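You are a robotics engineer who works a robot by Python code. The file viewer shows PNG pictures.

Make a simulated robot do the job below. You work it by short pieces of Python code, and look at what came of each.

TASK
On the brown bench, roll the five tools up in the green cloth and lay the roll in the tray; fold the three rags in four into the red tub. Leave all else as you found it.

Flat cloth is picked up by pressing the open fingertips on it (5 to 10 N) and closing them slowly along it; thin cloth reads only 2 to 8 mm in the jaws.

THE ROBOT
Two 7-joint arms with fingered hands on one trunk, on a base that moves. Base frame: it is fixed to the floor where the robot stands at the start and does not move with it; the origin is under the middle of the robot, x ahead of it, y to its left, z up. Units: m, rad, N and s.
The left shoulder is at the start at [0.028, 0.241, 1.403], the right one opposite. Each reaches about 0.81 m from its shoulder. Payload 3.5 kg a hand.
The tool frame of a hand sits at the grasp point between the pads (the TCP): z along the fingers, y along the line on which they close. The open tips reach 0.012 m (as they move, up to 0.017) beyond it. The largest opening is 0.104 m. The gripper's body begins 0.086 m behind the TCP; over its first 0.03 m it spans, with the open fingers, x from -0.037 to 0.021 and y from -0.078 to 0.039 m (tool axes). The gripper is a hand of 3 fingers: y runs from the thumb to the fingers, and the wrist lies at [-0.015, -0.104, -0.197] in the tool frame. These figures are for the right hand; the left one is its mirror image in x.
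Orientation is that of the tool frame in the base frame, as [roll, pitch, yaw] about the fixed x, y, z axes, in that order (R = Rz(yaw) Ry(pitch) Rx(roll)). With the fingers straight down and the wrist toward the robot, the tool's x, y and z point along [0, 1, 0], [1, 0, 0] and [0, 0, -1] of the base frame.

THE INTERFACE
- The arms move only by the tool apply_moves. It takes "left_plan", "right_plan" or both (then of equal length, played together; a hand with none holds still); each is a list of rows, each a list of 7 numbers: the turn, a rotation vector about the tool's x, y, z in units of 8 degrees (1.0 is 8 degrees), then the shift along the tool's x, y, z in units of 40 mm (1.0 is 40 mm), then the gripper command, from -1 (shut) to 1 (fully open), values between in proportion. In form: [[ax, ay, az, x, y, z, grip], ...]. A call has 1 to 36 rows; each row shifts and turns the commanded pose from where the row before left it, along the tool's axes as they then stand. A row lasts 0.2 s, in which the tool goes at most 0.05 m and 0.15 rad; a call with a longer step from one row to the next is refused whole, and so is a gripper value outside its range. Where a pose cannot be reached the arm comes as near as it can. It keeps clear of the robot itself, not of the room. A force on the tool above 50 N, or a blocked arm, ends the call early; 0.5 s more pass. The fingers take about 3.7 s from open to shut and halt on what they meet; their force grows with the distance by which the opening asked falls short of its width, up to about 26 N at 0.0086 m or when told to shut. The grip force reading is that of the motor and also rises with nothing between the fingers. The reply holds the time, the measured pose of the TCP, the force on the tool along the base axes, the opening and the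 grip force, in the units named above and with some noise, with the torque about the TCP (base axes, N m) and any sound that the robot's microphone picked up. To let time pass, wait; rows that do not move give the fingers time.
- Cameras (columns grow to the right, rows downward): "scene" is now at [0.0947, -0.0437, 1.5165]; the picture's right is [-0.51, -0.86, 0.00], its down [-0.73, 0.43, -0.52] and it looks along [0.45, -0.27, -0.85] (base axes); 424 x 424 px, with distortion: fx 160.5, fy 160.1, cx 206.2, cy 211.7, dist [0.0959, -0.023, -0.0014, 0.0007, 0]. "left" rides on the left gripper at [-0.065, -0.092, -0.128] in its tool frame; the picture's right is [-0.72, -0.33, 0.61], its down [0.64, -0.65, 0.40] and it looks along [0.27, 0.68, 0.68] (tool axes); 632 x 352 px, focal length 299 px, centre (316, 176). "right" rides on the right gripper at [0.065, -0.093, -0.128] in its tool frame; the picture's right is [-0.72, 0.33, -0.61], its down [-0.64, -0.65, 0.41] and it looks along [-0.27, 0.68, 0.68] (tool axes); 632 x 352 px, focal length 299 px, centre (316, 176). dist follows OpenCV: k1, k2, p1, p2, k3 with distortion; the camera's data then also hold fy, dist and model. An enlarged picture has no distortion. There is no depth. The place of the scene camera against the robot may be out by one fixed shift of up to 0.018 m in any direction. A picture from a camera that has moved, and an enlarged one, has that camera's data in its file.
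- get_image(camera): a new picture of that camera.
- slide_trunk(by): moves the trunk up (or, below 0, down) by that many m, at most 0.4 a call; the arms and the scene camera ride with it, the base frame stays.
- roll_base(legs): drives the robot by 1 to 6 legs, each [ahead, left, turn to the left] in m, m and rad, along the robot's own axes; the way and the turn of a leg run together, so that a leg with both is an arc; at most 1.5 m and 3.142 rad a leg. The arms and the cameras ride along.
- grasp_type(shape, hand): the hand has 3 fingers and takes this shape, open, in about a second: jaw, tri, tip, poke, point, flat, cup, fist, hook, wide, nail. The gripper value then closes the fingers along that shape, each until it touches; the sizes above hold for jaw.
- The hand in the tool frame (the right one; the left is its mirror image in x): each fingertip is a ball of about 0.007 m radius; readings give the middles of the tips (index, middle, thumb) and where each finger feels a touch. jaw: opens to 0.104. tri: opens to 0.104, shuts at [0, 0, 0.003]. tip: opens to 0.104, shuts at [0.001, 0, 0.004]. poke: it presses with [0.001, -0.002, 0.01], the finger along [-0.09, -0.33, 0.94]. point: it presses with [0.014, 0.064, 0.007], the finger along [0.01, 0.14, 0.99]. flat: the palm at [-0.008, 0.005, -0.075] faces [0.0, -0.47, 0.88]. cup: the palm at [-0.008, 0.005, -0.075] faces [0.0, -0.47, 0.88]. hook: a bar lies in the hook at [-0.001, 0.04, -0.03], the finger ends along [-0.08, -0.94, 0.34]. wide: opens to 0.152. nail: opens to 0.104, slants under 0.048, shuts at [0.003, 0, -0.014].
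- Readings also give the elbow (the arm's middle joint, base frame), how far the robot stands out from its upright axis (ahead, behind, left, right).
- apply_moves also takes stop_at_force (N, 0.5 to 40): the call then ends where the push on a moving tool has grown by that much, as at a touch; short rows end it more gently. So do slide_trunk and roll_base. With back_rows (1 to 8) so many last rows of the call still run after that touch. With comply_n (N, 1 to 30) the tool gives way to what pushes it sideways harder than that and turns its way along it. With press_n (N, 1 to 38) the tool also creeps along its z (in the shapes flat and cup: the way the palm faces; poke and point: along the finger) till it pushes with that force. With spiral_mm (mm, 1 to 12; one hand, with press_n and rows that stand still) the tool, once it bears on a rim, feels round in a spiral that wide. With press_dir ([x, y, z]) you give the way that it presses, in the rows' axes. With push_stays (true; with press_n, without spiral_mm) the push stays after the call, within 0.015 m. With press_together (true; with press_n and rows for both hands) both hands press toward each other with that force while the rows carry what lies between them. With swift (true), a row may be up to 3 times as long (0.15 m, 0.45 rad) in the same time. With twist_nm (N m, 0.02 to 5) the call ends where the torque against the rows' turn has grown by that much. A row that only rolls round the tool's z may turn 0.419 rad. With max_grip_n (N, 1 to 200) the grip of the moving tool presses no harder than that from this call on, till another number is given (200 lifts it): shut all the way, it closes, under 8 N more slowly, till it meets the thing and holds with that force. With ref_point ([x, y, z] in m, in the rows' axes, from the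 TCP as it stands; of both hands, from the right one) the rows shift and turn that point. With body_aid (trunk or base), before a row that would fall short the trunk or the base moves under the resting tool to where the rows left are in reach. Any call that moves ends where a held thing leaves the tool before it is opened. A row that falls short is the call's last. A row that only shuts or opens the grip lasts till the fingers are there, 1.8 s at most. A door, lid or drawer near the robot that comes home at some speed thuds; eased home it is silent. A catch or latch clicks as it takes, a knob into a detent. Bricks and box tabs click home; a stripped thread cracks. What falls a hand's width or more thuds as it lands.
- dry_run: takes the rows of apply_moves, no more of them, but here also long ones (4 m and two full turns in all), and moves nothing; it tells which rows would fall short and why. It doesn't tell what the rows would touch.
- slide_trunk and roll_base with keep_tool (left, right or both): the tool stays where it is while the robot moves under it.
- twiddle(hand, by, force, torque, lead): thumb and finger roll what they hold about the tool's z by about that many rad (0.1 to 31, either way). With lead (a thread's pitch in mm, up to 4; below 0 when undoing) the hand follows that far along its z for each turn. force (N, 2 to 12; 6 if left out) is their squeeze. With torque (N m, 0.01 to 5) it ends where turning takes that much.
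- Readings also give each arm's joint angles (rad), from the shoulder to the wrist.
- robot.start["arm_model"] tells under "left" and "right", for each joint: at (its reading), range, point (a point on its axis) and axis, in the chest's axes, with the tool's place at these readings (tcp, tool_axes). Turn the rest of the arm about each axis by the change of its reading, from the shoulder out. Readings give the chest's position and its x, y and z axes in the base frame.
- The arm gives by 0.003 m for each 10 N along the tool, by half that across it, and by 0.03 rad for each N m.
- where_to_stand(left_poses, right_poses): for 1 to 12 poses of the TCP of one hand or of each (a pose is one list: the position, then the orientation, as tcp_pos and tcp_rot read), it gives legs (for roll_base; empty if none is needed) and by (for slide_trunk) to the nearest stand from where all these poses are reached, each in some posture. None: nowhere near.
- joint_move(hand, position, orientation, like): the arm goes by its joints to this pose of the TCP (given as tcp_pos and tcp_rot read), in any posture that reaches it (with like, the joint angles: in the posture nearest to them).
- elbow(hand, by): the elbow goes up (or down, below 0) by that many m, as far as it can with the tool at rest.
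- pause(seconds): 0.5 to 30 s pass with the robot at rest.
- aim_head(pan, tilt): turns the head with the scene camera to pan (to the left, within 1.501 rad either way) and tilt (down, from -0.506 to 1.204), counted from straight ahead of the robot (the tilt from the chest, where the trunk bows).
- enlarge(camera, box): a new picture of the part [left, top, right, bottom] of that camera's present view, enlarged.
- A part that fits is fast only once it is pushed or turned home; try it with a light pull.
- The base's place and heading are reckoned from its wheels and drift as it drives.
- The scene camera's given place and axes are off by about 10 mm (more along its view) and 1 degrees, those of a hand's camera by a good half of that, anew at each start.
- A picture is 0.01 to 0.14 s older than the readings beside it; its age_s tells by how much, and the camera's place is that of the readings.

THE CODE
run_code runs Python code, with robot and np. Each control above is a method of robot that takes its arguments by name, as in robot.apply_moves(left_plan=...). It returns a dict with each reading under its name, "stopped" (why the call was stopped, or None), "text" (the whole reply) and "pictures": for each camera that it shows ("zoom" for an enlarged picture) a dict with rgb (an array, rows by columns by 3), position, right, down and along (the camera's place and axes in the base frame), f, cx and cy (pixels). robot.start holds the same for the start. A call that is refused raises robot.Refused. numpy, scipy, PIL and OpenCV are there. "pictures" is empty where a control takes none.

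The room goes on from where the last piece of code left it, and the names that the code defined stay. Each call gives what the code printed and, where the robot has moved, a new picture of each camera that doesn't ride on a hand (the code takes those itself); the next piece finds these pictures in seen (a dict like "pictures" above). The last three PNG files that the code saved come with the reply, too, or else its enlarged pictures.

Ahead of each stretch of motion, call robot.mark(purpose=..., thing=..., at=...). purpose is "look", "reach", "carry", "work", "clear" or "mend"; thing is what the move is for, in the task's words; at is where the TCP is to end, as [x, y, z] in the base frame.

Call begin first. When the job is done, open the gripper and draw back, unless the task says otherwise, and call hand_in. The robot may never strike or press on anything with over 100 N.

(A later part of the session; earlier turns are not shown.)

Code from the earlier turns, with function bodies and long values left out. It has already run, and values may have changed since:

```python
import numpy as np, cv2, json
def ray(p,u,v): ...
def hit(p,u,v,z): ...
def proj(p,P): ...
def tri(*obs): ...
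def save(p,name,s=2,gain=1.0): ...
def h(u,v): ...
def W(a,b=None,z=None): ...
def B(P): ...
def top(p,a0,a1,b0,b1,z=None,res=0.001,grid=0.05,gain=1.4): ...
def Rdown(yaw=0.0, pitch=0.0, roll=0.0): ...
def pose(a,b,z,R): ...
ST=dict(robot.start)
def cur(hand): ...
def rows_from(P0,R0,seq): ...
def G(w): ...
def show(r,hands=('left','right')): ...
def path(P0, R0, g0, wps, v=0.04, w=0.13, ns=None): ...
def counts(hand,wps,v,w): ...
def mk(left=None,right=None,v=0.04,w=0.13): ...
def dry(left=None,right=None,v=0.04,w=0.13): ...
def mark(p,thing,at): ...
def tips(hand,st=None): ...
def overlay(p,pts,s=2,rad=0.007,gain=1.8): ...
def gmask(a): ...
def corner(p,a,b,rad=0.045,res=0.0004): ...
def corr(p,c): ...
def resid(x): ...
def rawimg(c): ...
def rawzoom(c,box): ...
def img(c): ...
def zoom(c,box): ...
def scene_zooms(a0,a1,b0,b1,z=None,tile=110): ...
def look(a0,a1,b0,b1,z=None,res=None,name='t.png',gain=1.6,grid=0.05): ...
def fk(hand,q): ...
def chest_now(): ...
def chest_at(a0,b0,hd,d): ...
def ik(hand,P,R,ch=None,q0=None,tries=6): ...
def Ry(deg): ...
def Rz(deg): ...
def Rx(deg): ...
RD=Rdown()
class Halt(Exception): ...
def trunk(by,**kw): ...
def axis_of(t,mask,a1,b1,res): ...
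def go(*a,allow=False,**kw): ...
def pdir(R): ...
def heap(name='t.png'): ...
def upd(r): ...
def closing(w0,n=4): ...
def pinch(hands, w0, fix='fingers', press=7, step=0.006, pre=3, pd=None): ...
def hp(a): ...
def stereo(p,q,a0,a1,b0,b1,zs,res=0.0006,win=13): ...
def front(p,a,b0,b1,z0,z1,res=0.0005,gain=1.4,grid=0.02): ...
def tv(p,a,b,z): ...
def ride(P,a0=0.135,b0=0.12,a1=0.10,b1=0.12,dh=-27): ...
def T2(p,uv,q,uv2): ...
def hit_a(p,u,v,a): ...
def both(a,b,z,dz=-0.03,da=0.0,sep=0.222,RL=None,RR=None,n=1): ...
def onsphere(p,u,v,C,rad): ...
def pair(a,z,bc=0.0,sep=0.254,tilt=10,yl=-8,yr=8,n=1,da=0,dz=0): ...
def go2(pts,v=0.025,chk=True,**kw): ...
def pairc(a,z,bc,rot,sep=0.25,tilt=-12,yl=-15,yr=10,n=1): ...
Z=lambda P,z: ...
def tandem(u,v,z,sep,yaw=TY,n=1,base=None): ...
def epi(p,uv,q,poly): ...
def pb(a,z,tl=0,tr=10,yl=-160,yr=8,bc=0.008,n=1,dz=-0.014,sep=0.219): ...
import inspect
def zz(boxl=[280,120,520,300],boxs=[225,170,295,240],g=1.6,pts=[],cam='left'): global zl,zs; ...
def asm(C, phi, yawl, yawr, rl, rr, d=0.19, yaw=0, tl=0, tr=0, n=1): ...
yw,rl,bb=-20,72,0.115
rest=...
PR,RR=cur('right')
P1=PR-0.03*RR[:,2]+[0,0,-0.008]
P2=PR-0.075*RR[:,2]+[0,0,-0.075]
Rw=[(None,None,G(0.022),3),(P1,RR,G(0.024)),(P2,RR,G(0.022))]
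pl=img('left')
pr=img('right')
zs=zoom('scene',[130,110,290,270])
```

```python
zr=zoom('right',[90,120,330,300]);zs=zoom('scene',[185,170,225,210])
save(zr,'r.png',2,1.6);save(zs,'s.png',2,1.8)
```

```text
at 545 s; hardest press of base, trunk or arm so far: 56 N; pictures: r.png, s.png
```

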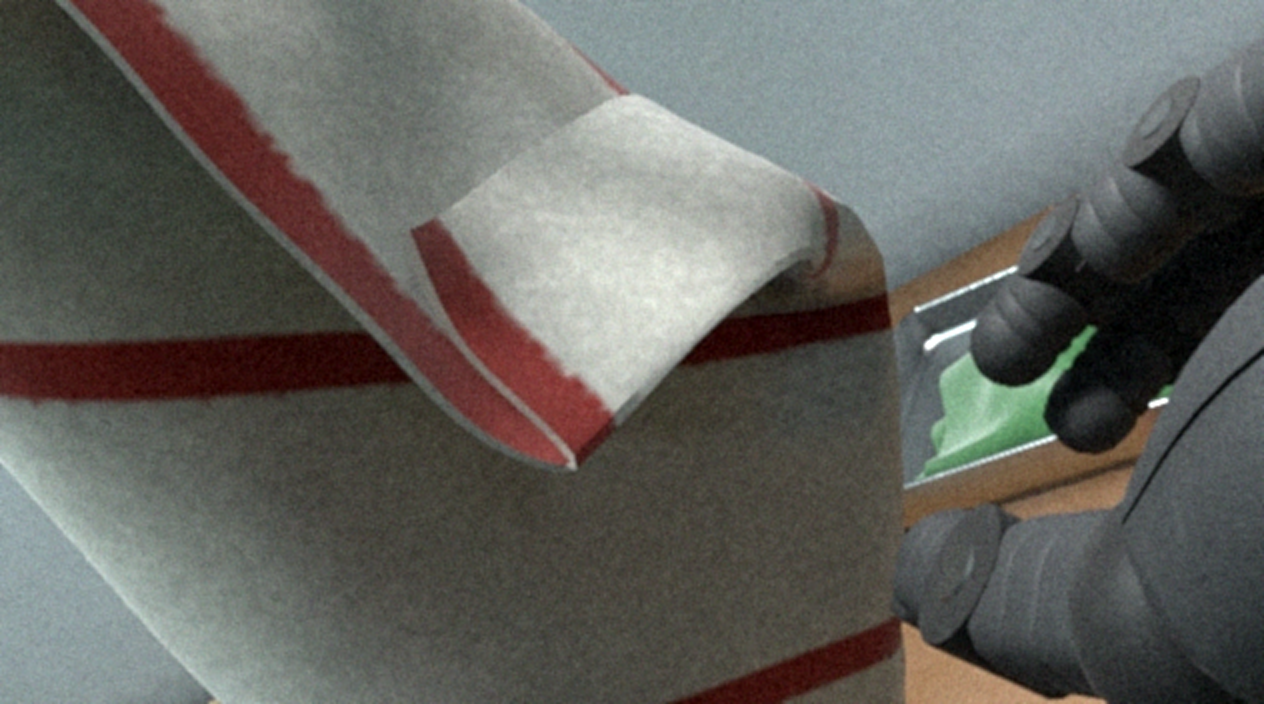

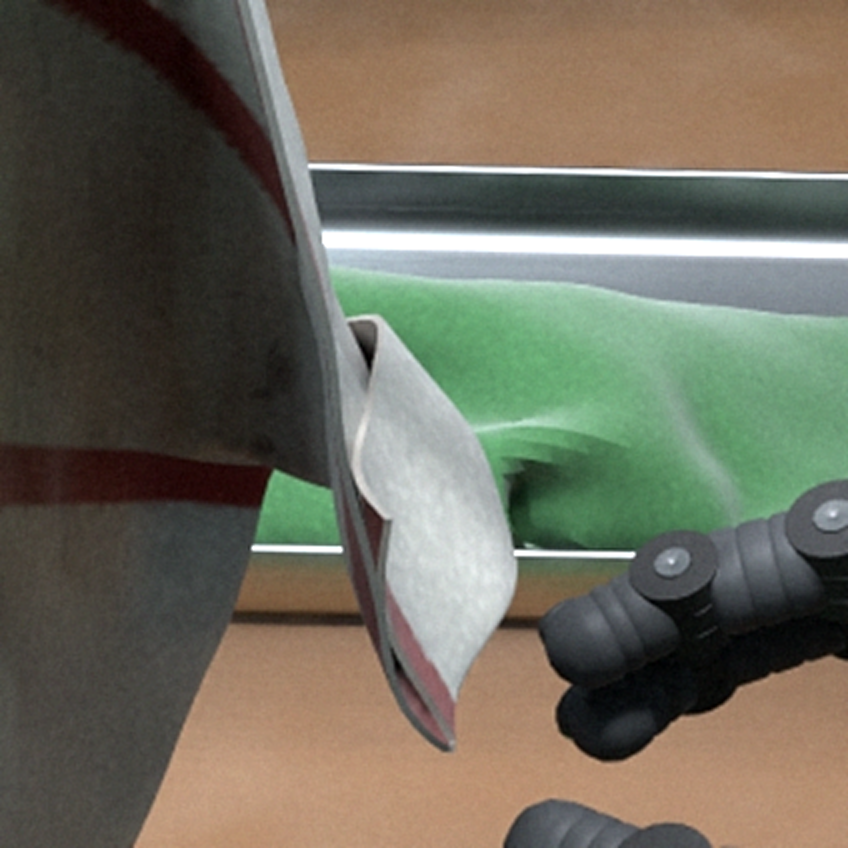

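```python
Ft,e=T2(zr,(572,468),zs,(450,747));print('fold',Ft,e)
C1,e=T2(zr,(412,232),zs,(387,520));print('corner',C1,e)
print('flap top far',T2(zr,(625,95),zs,(378,318)))
print('flap edge',epi(zr,(440,218),zs,[(387,520),(365,495),(355,460),(372,390)]))
print('fold line',epi(zr,(615,425),zs,[(450,747),(458,695),(480,640),(515,590),(512,540)]))
print('fold line',epi(zr,(720,325),zs,[(450,747),(458,695),(480,640),(515,590),(512,540)]))
hem=[(450,747),(405,720),(375,665),(345,560),(328,470),(325,350),(290,190),(238,0)]
for uv in [(480,435),(400,360),(300,250),(200,150),(70,0)]:
    print('hem',epi(zr,uv,zs,hem))
print(cur('left')[0],np.linalg.norm(Ft-cur('left')[0]),np.linalg.norm(Ft-C1))
print(proj(zs,tips('right'))*2)
```

```text
fold [0.5519 0.0738 1.0082] 0.0008
corner [0.5683 0.0802 1.0361] 0.0008
flap top far (array([0.614 , 0.0764, 1.0282]), 0.0001)
flap edge (array([0.577 , 0.0831, 1.0347]), 0.0)
fold line (array([0.5599, 0.072 , 1.0073]), 0.0)
fold line (array([0.5765, 0.0643, 1.0047]), 0.0)
hem (array([0.5555, 0.0821, 1.0163]), 0.0)
hem (array([0.5588, 0.0851, 1.0274]), 0.0001)
hem (array([0.5637, 0.0876, 1.0425]), 0.0)
hem (array([0.5658, 0.0883, 1.0564]), 0.0)
hem (array([0.5702, 0.0892, 1.0748]), 0.0001)
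[0.6133 0.1244 1.1942] 0.20228538666670465 0.032989846922955014
[[590.4328 649.6701]
 [610.2311 721.2814]
 [560.0347 852.693 ]]
at 545 s; hardest press of base, trunk or arm so far: 56 N; pictures: none, as the robot has not moved
```

```python
PL,RLc=cur('left');PR,RR=cur('right')
for yw,Ph in [(15,[0.60,0.16,1.20]),(20,[0.59,0.17,1.20]),(25,[0.585,0.18,1.20]),(10,[0.61,0.14,1.20])]:
    Ph=np.array(Ph);Q=Rz(yw+20)
    Hm=Ph+Q@(np.array([0.5658,0.0883,1.0564])-PL)
    RRn=Rz(-98+yw+20+5)@Rx(76)@RD
    print(yw,Hm,-98+yw+25)
    dry([(Ph,Rz(yw)@Rx(72)@RD,None,10)],[(Hm-0.05*RRn[:,2]+[0,-0.03,-0.03],RRn,None,6),(Hm+0.01*RRn[:,2],RRn,None),(Hm+0.01*RRn[:,2]+[0,0,-0.09],RRn,None)],v=0.03)
```

```text
15 [0.5818 0.1032 1.0622] -58
Traceback (most recent call last):
  File "code207", line 8, in <module>
    dry([(Ph,Rz(yw)@Rx(72)@RD,None,10)],[(Hm-0.05*RRn[:,2]+[0,-0.03,-0.03],RRn,None,6),(Hm+0.01*RRn[:,2],RRn,None),(Hm+0.01*RRn[:,2]+[0,0,-0.09],RRn,None)],v=0.03)
    ~~~^^^^^^^^^^^^^^^^^^^^^^^^^^^^^^^^^^^^^^^^^^^^^^^^^^^^^^^^^^^^^^^^^^^^^^^^^^^^^^^^^^^^^^^^^^^^^^^^^^^^^^^^^^^^^^^^^^^^^^^^^^^^^^^^^^^^^^^^^^^^^^^^^^^^^^^^^^^^
  File "code9", line 42, in dry
    out,seqs=mk(left,right,v,w)
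             ~~^^^^^^^^^^^^^^^^
  File "code9", line 38, in mk
    P0,R0=cur(hd);seqs[hd]=path(P0,R0,GR[hd],wps,v,w,ns)
                           ~~~~^^^^^^^^^^^^^^^^^^^^^^^^^
  File "code9", line 19, in path
    if ns is not None: n=ns[i]
                         ~~^^^
IndexError: list index out of range
at 545 s; hardest press of base, trunk or arm so far: 56 N; pictures: none, as the robot has not moved
```

```python
for yw,Ph in [(15,[0.60,0.16,1.20]),(20,[0.59,0.17,1.20]),(25,[0.585,0.18,1.20]),(10,[0.61,0.14,1.20])]:
    Ph=np.array(Ph);Q=Rz(yw+20)
    Hm=Ph+Q@(np.array([0.5658,0.0883,1.0564])-PL)
    RRn=Rz(-98+yw+20+5)@Rx(76)@RD
    print(yw,Hm,-98+yw+25)
    dry([(Ph,Rz(yw)@Rx(72)@RD,None,10),(None,None,None),(None,None,None)],[(Hm-0.05*RRn[:,2]+[0,-0.03,-0.03],RRn,None,6),(Hm+0.01*RRn[:,2],RRn,None),(Hm+0.01*RRn[:,2]+[0,0,-0.09],RRn,None)],v=0.03)
```

```text
15 [0.5818 0.1032 1.0622] -58
n 16 left hand would fall short: row 10 (row 10: joint 2, 6 at its end (1 is at the shoulder); short by 0.003 m and 0.07 rad; no clear posture reaches the last pose from here; it does with the base 0.1 m ahead and 0.0 to the left; it does with the tool turned by [-0.017, -0.087, -0.244] rad about the base axes; with body_aid the robot looks for a place from which the rows are in reach)
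20 [0.5768 0.1119 1.0622] -53
n 16 left hand would fall short: row 10 (row 10: joint 2, 6 at its end (1 is at the shoulder); short by 0.003 m and 0.052 rad; no clear posture reaches the last pose from here; it does with the base 0.0 m ahead and -0.1 to the left; it does with the tool turned by [0.0, -0.087, -0.244] rad about the base axes; with body_aid the robot looks for a place from which the rows are in reach)
25 [0.577  0.1209 1.0622] -48
n 16 left hand would fall short: row 9, 10 (row 9: joint 2, 6 at its end (1 is at the shoulder); short by 0.004 m and 0.087 rad; no clear posture reaches the last pose from here; it does with the base 0.0 m ahead and -0.1 to the left; it does with the tool turned by [0.0, -0.087, -0.244] rad about the base axes; with body_aid the robot looks for a place from which the rows are in reach)
10 [0.587  0.085  1.0622] -63
n 16 left hand would fall short: row 10 (row 10: joint 2, 6 at its end (1 is at the shoulder); short by 0.001 m and 0.052 rad; no clear posture reaches the last pose from here; it does with the base 0.0 m ahead and -0.1 to the left; it does with the tool turned by [-0.017, -0.07, -0.244] rad about the base axes; with body_aid the robot looks for a place from which the rows are in reach)
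at 548 s; hardest press of base, trunk or arm so far: 56 N; pictures: scene
```

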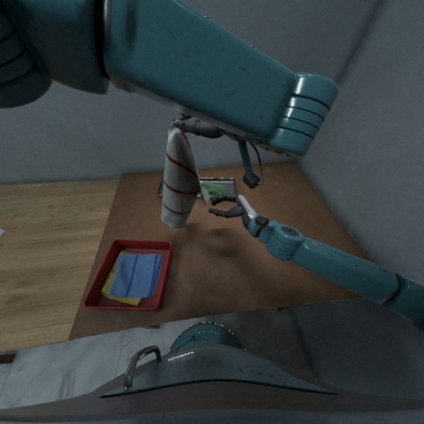

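```python
for yw,rl,Ph in [(15,60,[0.60,0.16,1.20]),(20,58,[0.59,0.17,1.20]),(15,66,[0.58,0.19,1.20])]:
    Ph=np.array(Ph);print(yw,rl)
    dry([(Ph,Rz(yw)@Rx(rl)@RD,None,10)],None,v=0.03)
zr=zoom('right',[90,120,330,300]);zs=zoom('scene',[150,110,250,240])
save(zr,'r.png',2,1.6);save(zs,'s.png',2,1.8)
```

```text
15 60
n 10 every row is in reach
20 58
n 10 every row is in reach
15 66
n 10 every row is in reach
at 548 s; hardest press of base, trunk or arm so far: 56 N; pictures: scene, r.png, s.png
```

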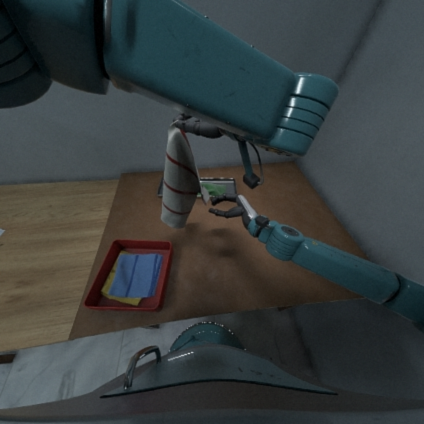

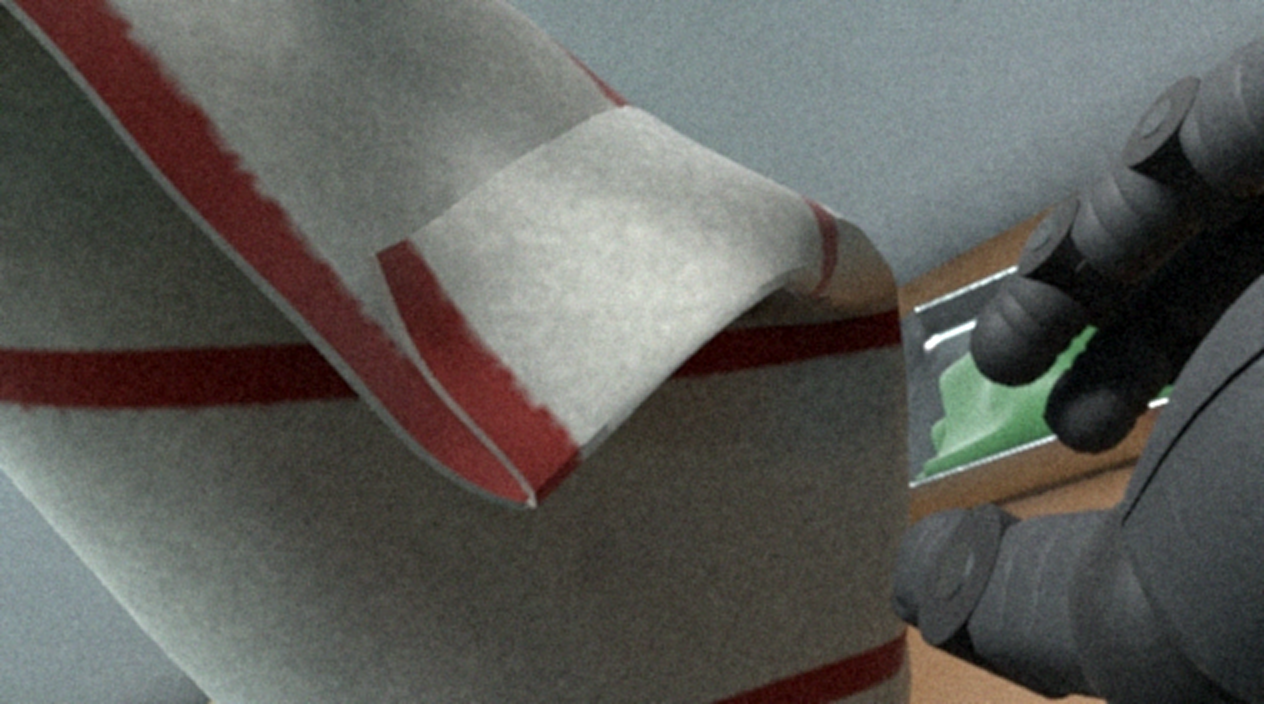

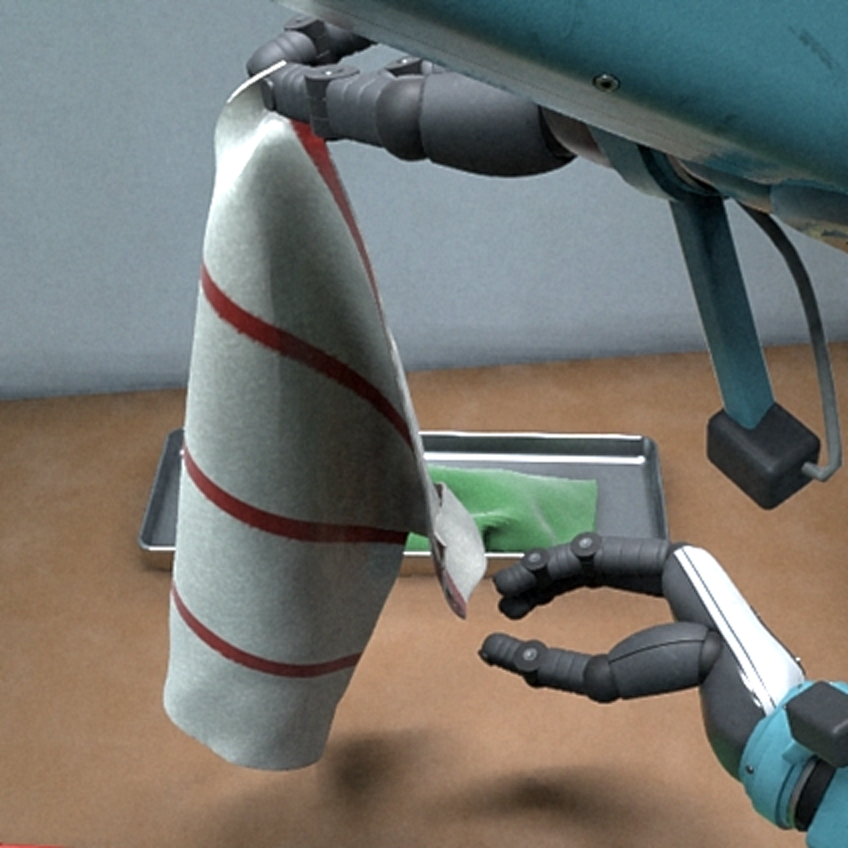

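```python
ok=False
for yw,rl,Ph in [(18,66,[0.59,0.20,1.215]),(15,66,[0.59,0.195,1.21]),(15,66,[0.58,0.19,1.20])]:
    Ph=np.array(Ph);Q=Rz(yw+20)
    Hm=Ph+Q@(np.array([0.5658,0.0883,1.0564])-PL)
    RRn=Rz(-52)@Rx(76)@RD
    Pp=Hm-0.06*RRn[:,2]+[0,0,-0.015]
    Lw=[(Ph,Rz(yw)@Rx(rl)@RD,None,10)];Rw=[(Pp,RRn,G(0.024),10)]
    print(Hm,Pp)
    if dry(Lw,Rw,v=0.03): ok=True;break
if ok:
    mark('reach','striped rag, hem above the turned-up corner',Hm)
    go(Lw,Rw,v=0.03)
    pr=img('right');zs=zoom('scene',[110,100,250,250])
    save(pr,'r.png',2,1.4);save(zs,'s.png',2,1.8)
```

```text
[0.5748 0.1423 1.0772] [0.529  0.1065 1.0767]
n 10 right hand would fall short: row 10 (row 10: the arm would meet the robot's body; short by 0.011 m and 0.035 rad; the last pose is in reach with the trunk moved by 0.05 m; with body_aid the robot looks for a place from which the rows are in reach)
[0.5718 0.1382 1.0722] [0.526  0.1024 1.0717]
n 10 right hand would fall short: row 10 (row 10: the arm would meet the robot's body; short by 0.011 m and 0.052 rad; the last pose is in reach with the trunk moved by 0.05 m; with body_aid the robot looks for a place from which the rows are in reach)
[0.5618 0.1332 1.0622] [0.516  0.0974 1.0617]
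n 10 right hand would fall short: row 9, 10 (row 9: the arm would meet the robot's body; short by 0.003 m and 0.017 rad; the last pose is in reach with the trunk moved by 0.1 m; with body_aid the robot looks for a place from which the rows are in reach)
at 548 s; hardest press of base, trunk or arm so far: 56 N; pictures: scene
```

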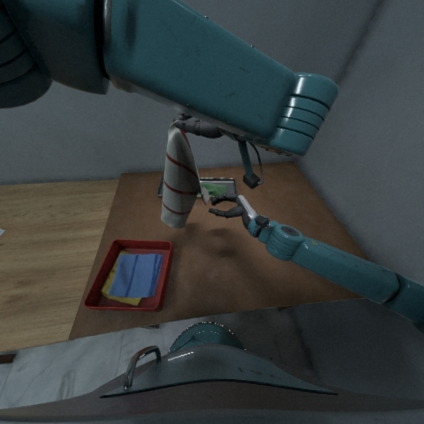

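```python
ok=False
for yw,rl,Ph in [(18,66,[0.62,0.21,1.205]),(15,66,[0.62,0.20,1.205]),(15,63,[0.62,0.19,1.20]),(15,60,[0.61,0.17,1.20])]:
    Ph=np.array(Ph);Q=Rz(yw+20)
    Hm=Ph+Q@(np.array([0.5658,0.0883,1.0564])-PL)
    RRn=Rz(-48)@Rx(76)@RD
    Pp=Hm-0.055*RRn[:,2]+[0,0,-0.02]
    Lw=[(Ph,Rz(yw)@Rx(rl)@RD,None,10)];Rw=[(Pp,RRn,G(0.024),10)]
    print(yw,rl,Hm,Pp)
    if dry(Lw,Rw,v=0.03): ok=True;break
if ok:
    mark('reach','striped rag, hem above the turned-up corner',Hm)
    go(Lw,Rw,v=0.03)
    pr=img('right');zs=zoom('scene',[110,100,250,250])
    save(pr,'r.png',2,1.4);save(zs,'s.png',2,1.8)
```

```text
18 66 [0.6048 0.1523 1.0672] [0.5652 0.1166 1.0605]
n 10 every row is in reach
left P [0.6202 0.21   1.2052] z [-0.28  0.87 -0.41] y [0.95 0.31 0.  ] w 0.0008 gf 26.4 F [ 0.9 -1.7  1.2] elb [0.424 0.234 1.377]
right P [0.5652 0.1172 1.0609] z [ 0.72  0.65 -0.25] y [ 0.67 -0.74 -0.  ] w 0.0243 gf 0.0 F [-0.1  2.2 -1. ] elb [ 0.259 -0.169  0.97 ]
t 550.6 chest [0.1342 0.1165 1.2409]
at 551 s; hardest press of base, trunk or arm so far: 56 N; pictures: scene, r.png, s.png
```

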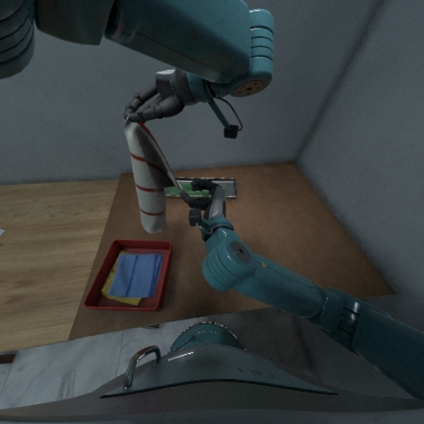

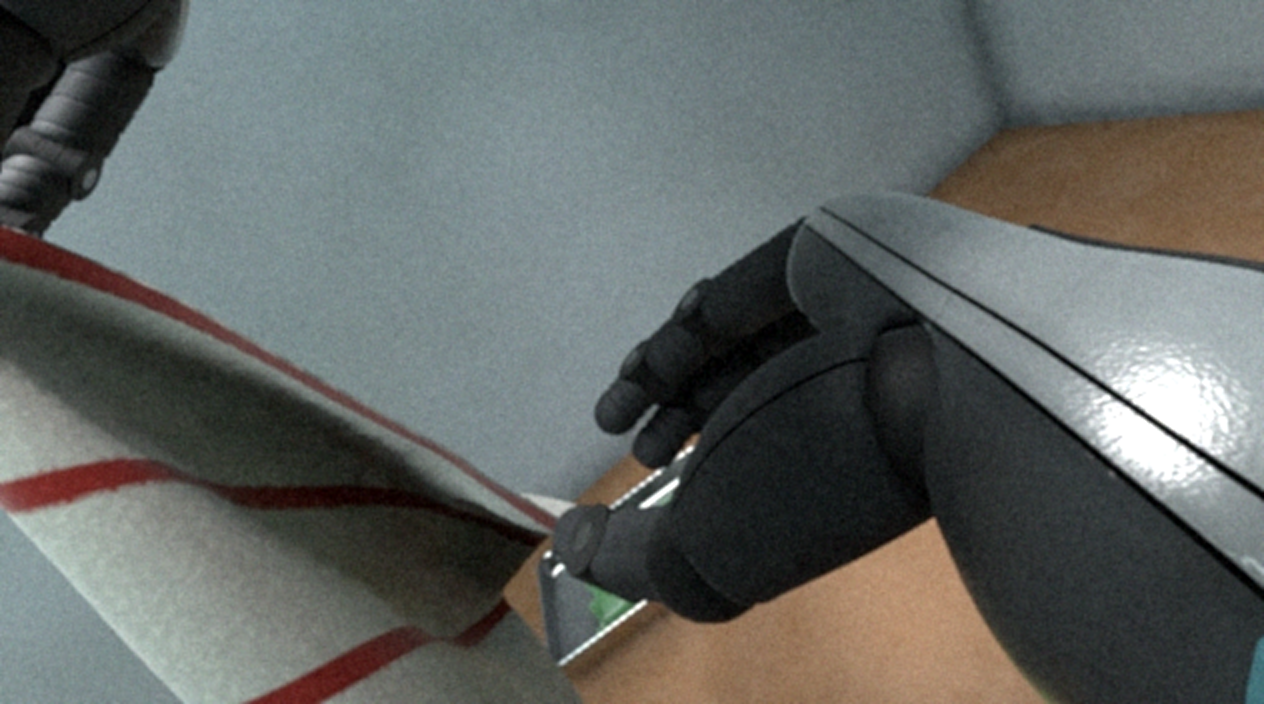

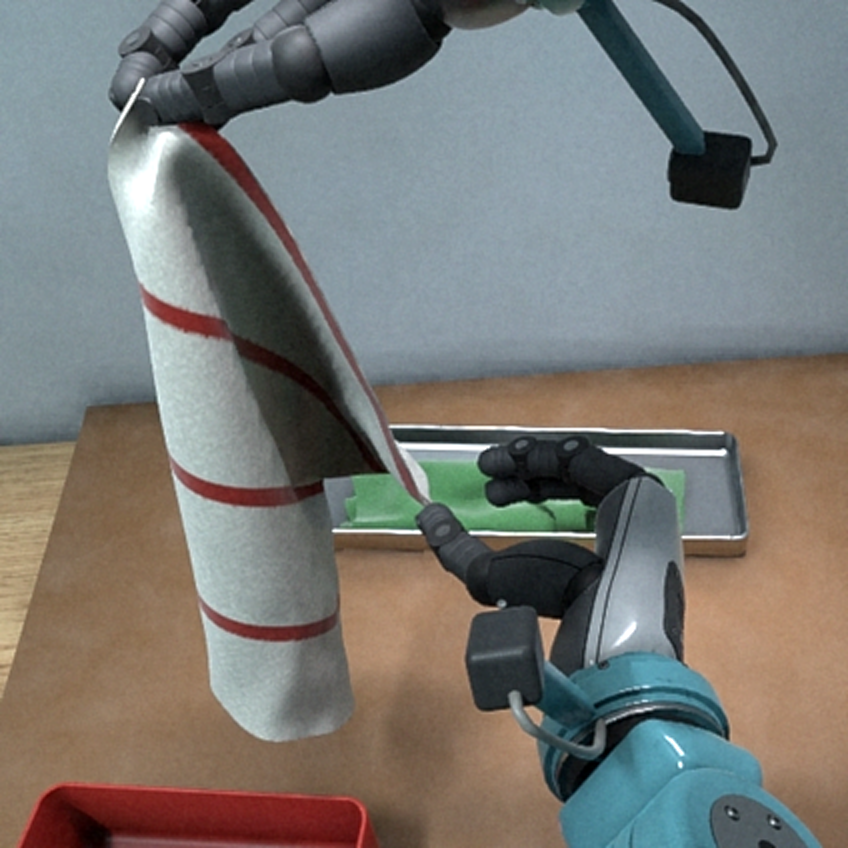

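```python
pl=img('left');pr=img('right');zs=zoom('scene',[150,150,230,230])
zl=zoom('left',[430,0,632,200])
save(pl,'l.png',2,1.4);save(zs,'s.png',2,1.8);save(zl,'r.png',2,1.6)
```

```text
at 553 s; hardest press of base, trunk or arm so far: 56 N; pictures: l.png, s.png, r.png
```

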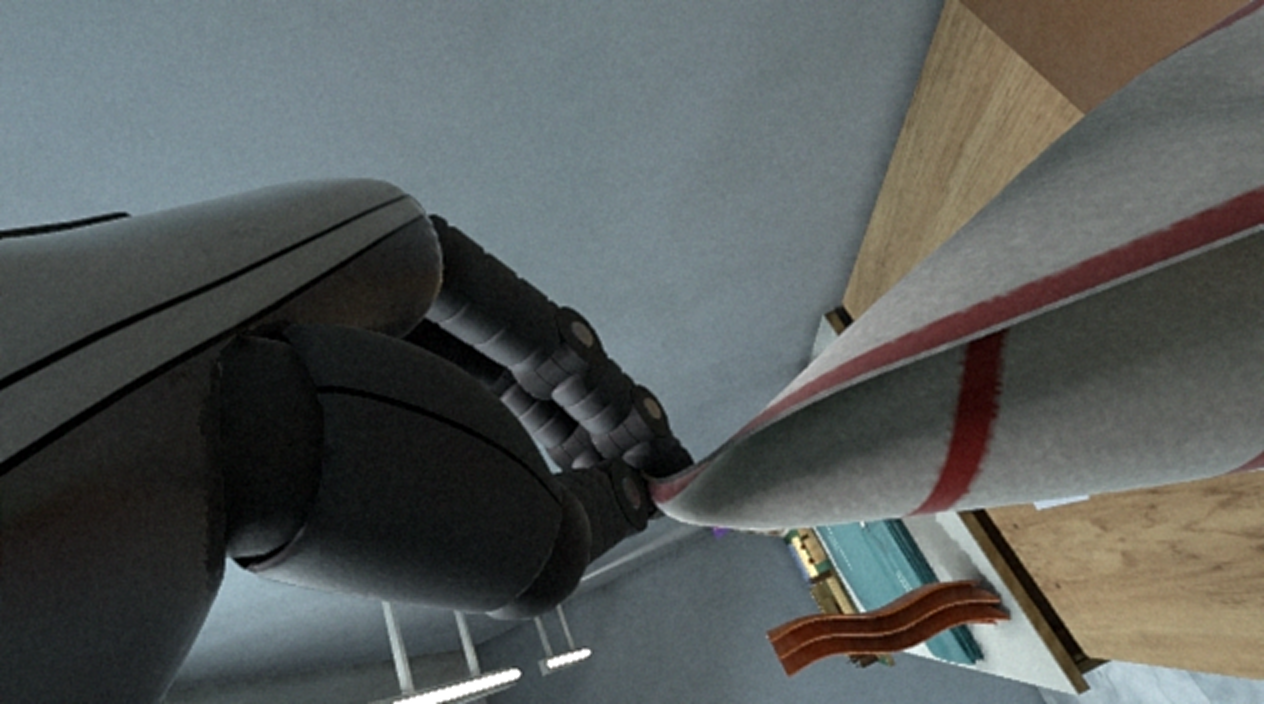

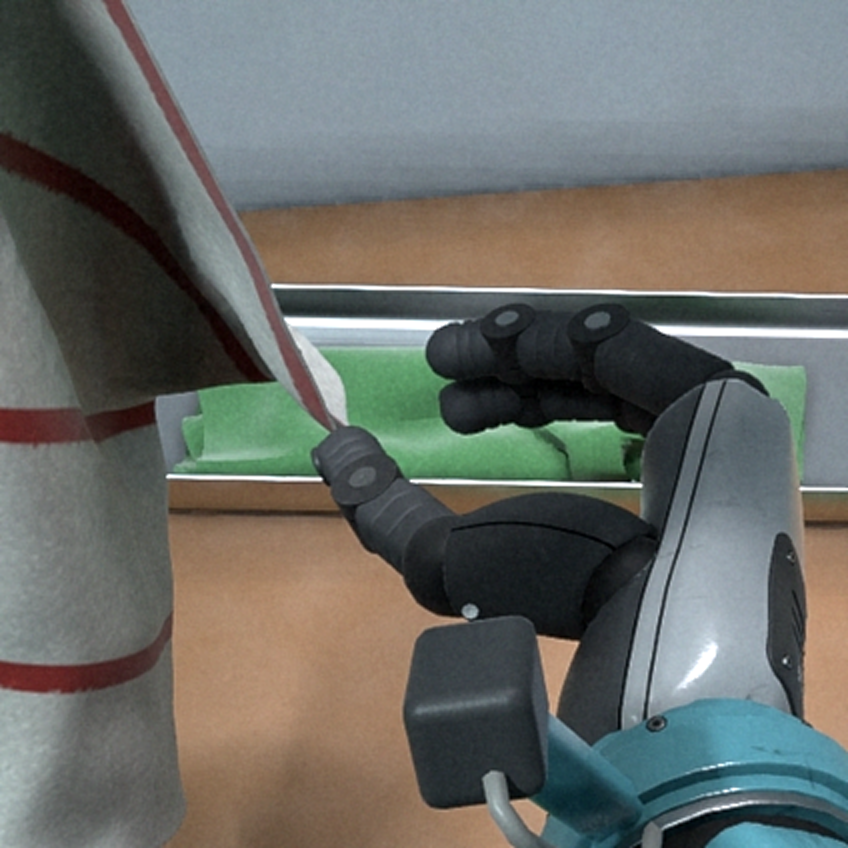

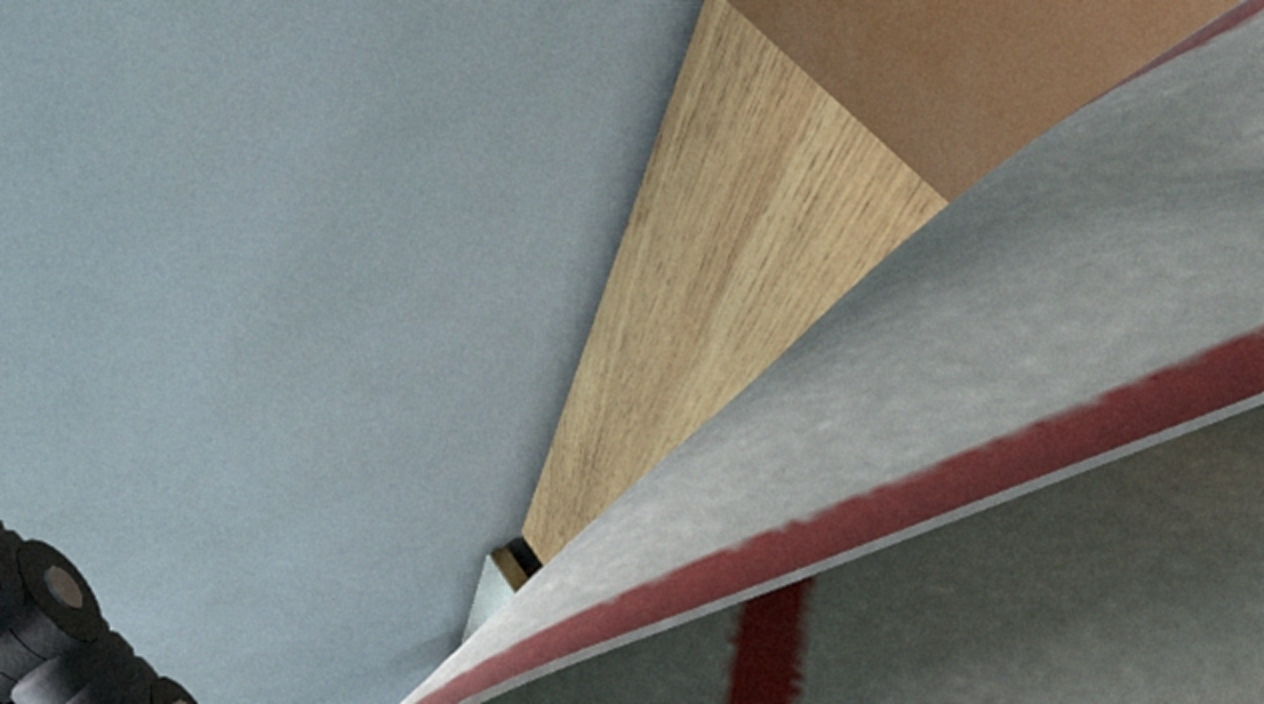

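```python
hs=[(335,425),(300,355),(275,300),(255,255),(225,200),(170,100),(122,0)]
hr=[(555,520),(520,497),(480,470),(440,445),(360,402),(280,358),(200,312),(100,265),(0,228)]
for u in [1100,1264,1450,1650,1850]:
    v=232-(u-1264)*0.375
    print(u,epi(pl,(u,v),zs,hs),epi(pl,(u,v),pr,hr))
for uv in [(555,520),(480,470),(440,445),(360,402)]:
    print(epi(pr,uv,zs,hs))
print(proj(zs,tips('right'))*2)
print('sheet',T2(pr,(505,595),zs,(157,400)),T2(pr,(545,542),zs,(268,380)))
```

```text
1100 (array([0.6069, 0.1628, 1.1173]), 0.0001) (array([0.6071, 0.1641, 1.1161]), 0.0)
1264 (array([0.6029, 0.1556, 1.0953]), 0.0) (array([0.6031, 0.1569, 1.094 ]), 0.0001)
1450 (array([0.5991, 0.1494, 1.0726]), 0.0001) (array([0.5994, 0.151 , 1.0705]), 0.0)
1650 (array([0.5957, 0.144 , 1.0513]), 0.0) (array([0.596 , 0.1462, 1.0472]), 0.0)
1850 (array([0.5927, 0.1388, 1.0338]), 0.0003) (array([0.5929, 0.1403, 1.0425]), 0.0053)
(array([0.5581, 0.1373, 1.0677]), 0.0008)
(array([0.5543, 0.1412, 1.0938]), 0.0)
(array([0.558 , 0.1443, 1.1037]), 0.0)
(array([0.5362, 0.1432, 1.1282]), 0.0)
[[452.3395 353.945 ]
 [466.4285 406.8447]
 [349.3363 458.4035]]
sheet (array([0.6466, 0.1938, 0.9983]), 0.0008) (array([0.6264, 0.1593, 1.0198]), 0.0011)
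at 553 s; hardest press of base, trunk or arm so far: 56 N; pictures: none, as the robot has not moved
```

```python
RRn=Rz(-54)@Rx(72)@RD
es=np.array([np.cos(np.radians(29)),np.sin(np.radians(29)),-0.22]);es/=np.linalg.norm(es)
H0=np.array([0.5990,0.1495,1.0705])
Pg=H0+0.013*es
print(Pg,RRn)
Rw=[(H0-0.018*es,RRn,G(0.022)),(Pg,RRn,G(0.022))]
if dry(None,Rw,v=0.014):
    go(None,Rw,v=0.014)
    zz([200,140,380,310],[150,150,230,230],g=1.8,cam='right')
```

```text
[0.6101 0.1557 1.0677] [[ 0.25    0.5878  0.7694]
 [ 0.1816 -0.809   0.559 ]
 [ 0.9511  0.     -0.309 ]]
n 6 every row is in reach
right P [0.6101 0.1558 1.0676] z [ 0.77  0.56 -0.31] y [ 0.59 -0.81  0.  ] w 0.0228 gf 0.2 F [-1.   2.8 -0.5] elb [ 0.305 -0.111  0.996]
t 555.0 chest [0.134  0.1164 1.2416]
at 555 s; hardest press of base, trunk or arm so far: 56 N; pictures: scene, l.png, s.png
```

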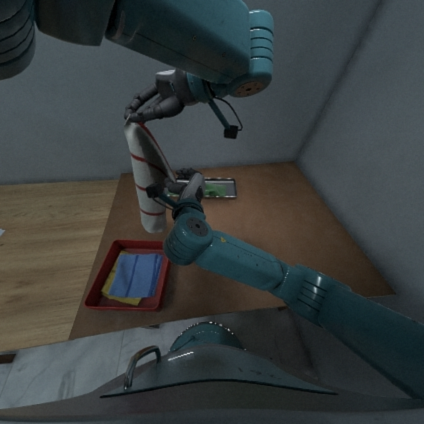

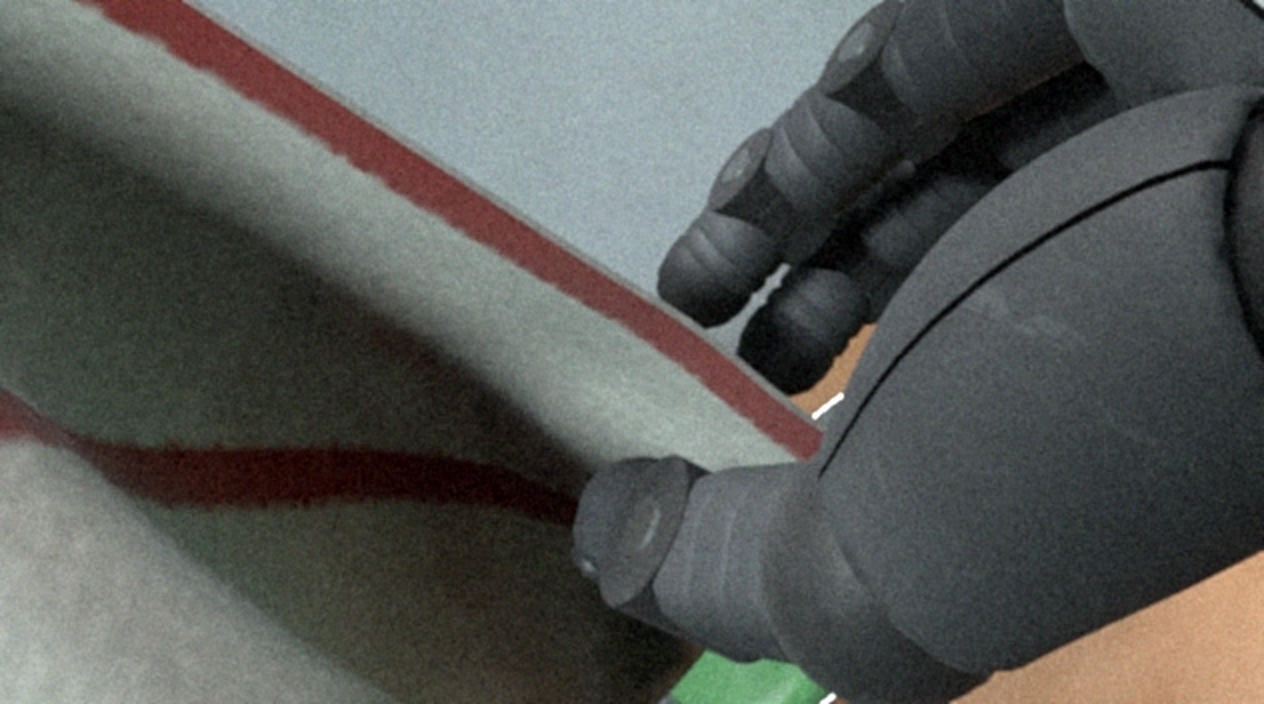

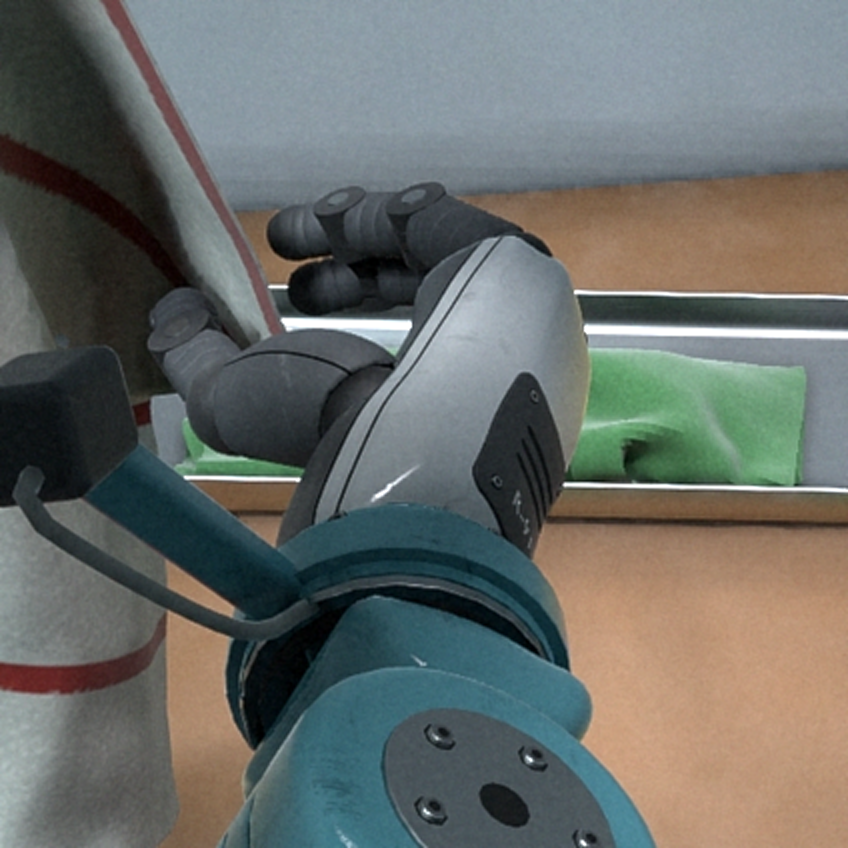

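```python
mark('work','striped rag, wipe the turned-up corner out',[0.596,0.13,1.0])
go(None,[(None,None,G(0.003),2)],v=0.014)
print(ST['right_fingertips'],ST['right_touch'])
zz([240,170,380,300],[150,150,230,230],g=1.8,cam='right')
```

```text
right P [0.6101 0.1555 1.0674] z [ 0.77  0.56 -0.31] y [ 0.59 -0.81  0.  ] w 0.0065 gf 8.7 F [-1.1  2.8 -0.4] elb [ 0.305 -0.111  0.995]
t 557.0 chest [0.1342 0.1164 1.2416]
[[0.0058, 0.0071, 0.0031], [-0.0104, 0.0082, 0.003], [-0.0005, -0.0084, 0.0027]] [[0.004, 0.0119, 0.0118], None, None]
at 558 s; hardest press of base, trunk or arm so far: 56 N; pictures: scene, l.png, s.png
```

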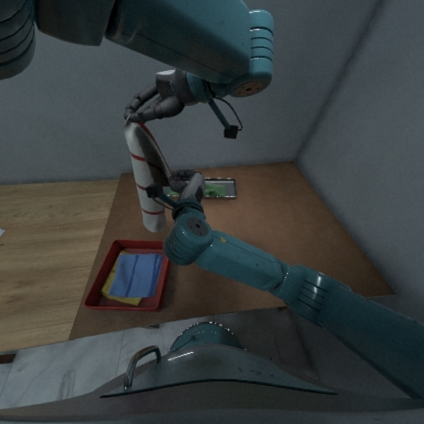

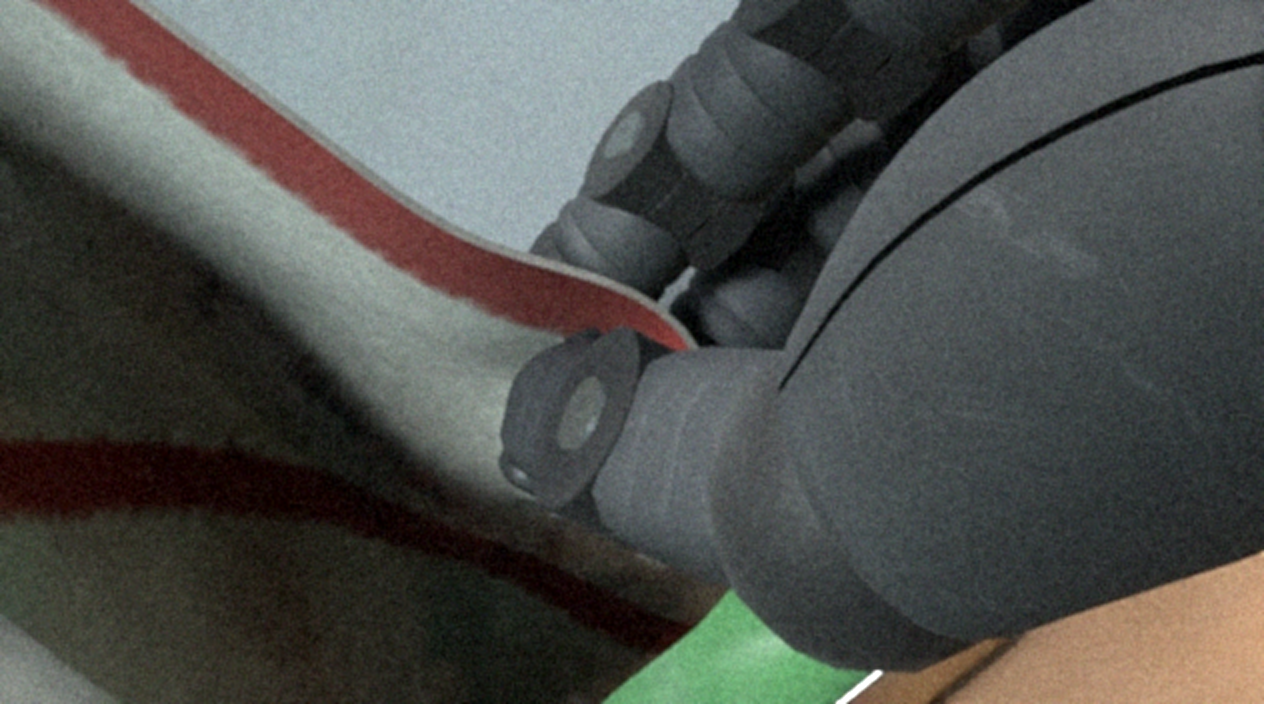

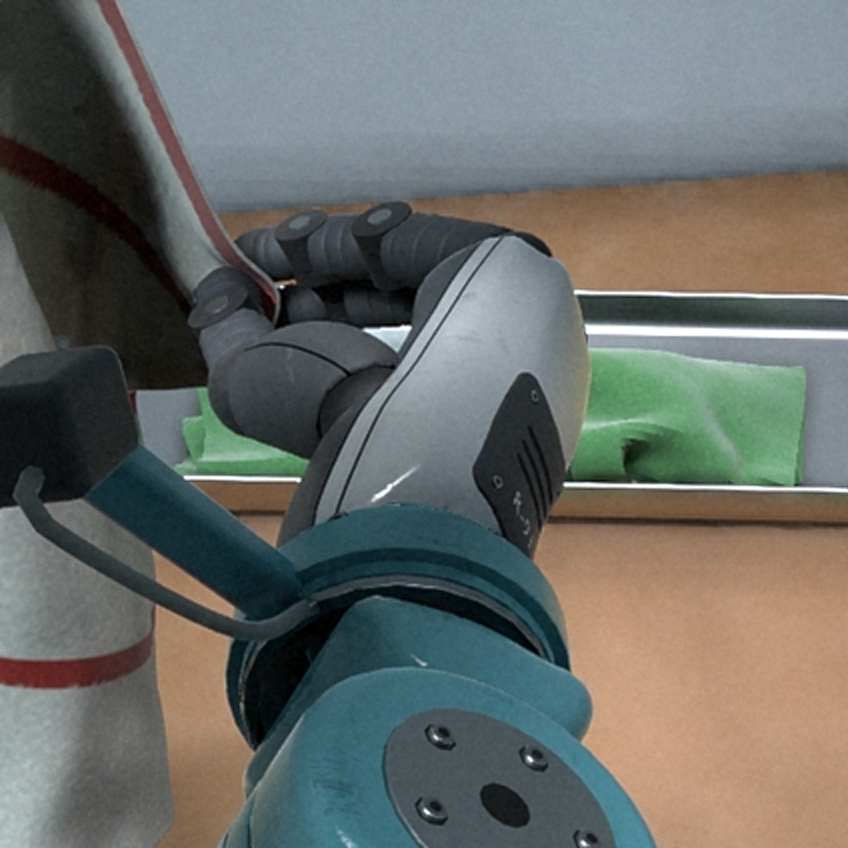

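```python
P,R=cur('right')
dd=np.array([-0.12,-0.36,-0.925])
r=go(None,[(None,None,G(0.009),2),(P+0.072*dd,RRn,None)],v=0.008,stop_at_force=7,allow=True)
print(ST['right_fingertips'],ST['right_touch'],ST['left_force'] if 'left_force' in ST else '')
zz([200,140,380,310],[140,170,220,250],g=1.8,cam='right')
```

```text
right P [0.6016 0.1289 1.0013] z [ 0.77  0.56 -0.31] y [ 0.59 -0.81  0.  ] w 0.0091 gf 0.1 F [-0.8  3.3  0.1] elb [ 0.274 -0.147  0.975]
t 563.9 chest [0.1342 0.1164 1.2412]
[[0.0059, 0.0121, 0.0038], [-0.0117, 0.012, 0.0043], [-0.0014, -0.0121, 0.0029]] [[0.004, 0.0119, 0.0118], None, None]
at 564 s; hardest press of base, trunk or arm so far: 56 N; pictures: scene, l.png, s.png
```

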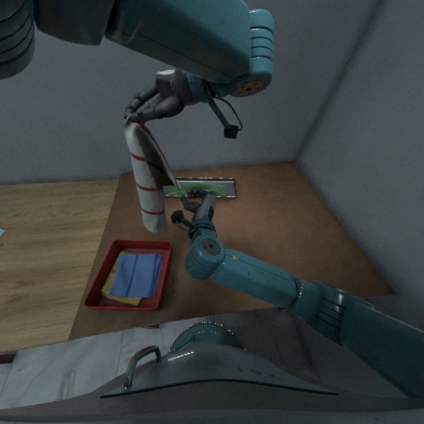

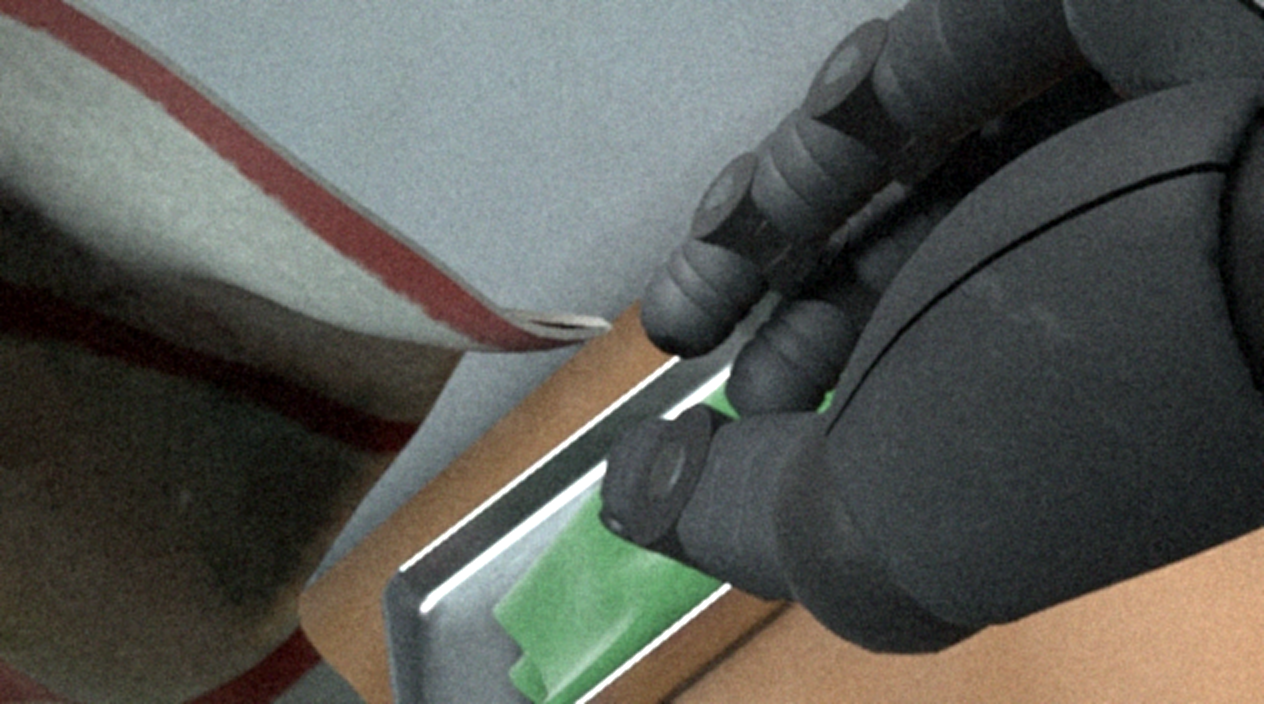

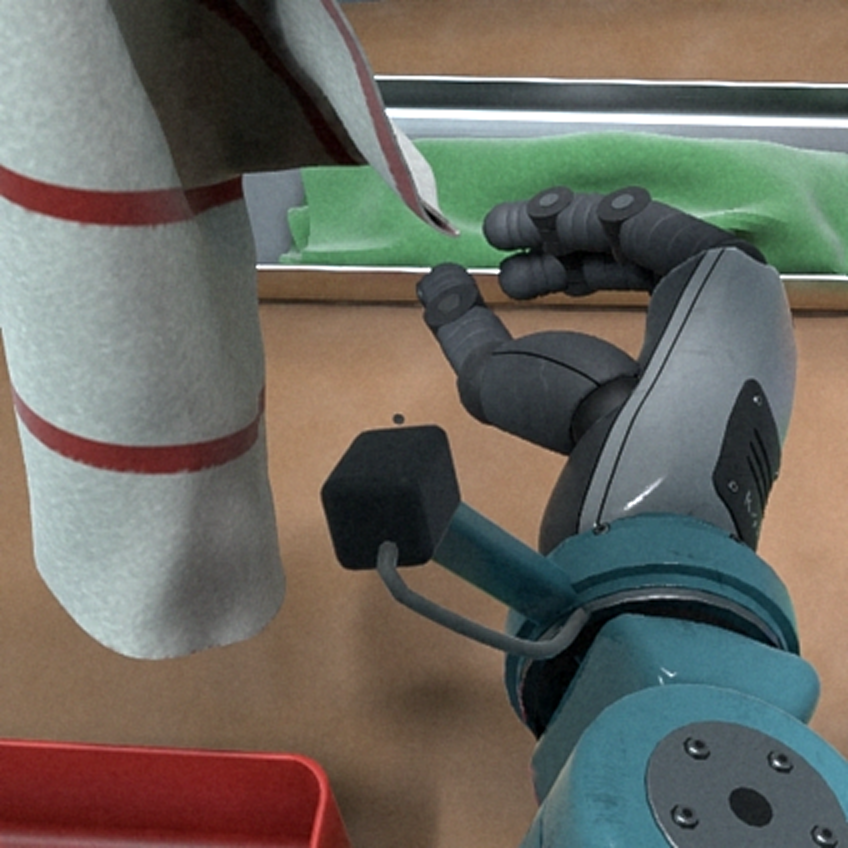

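```python
print(T2(zl,(610,326),zs,(457,235)))
pl=img('left');save(pl,'l.png',2,1.4)
z2=zoom('right',[250,195,310,245]);save(z2,'r.png',2,2.0)
z3=zoom('scene',[168,172,192,196]);save(z3,'s.png',2,2.0)
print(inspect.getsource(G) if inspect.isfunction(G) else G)
```

```text
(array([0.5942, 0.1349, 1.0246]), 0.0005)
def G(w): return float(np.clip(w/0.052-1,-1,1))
at 564 s; hardest press of base, trunk or arm so far: 56 N; pictures: l.png, r.png, s.png
```

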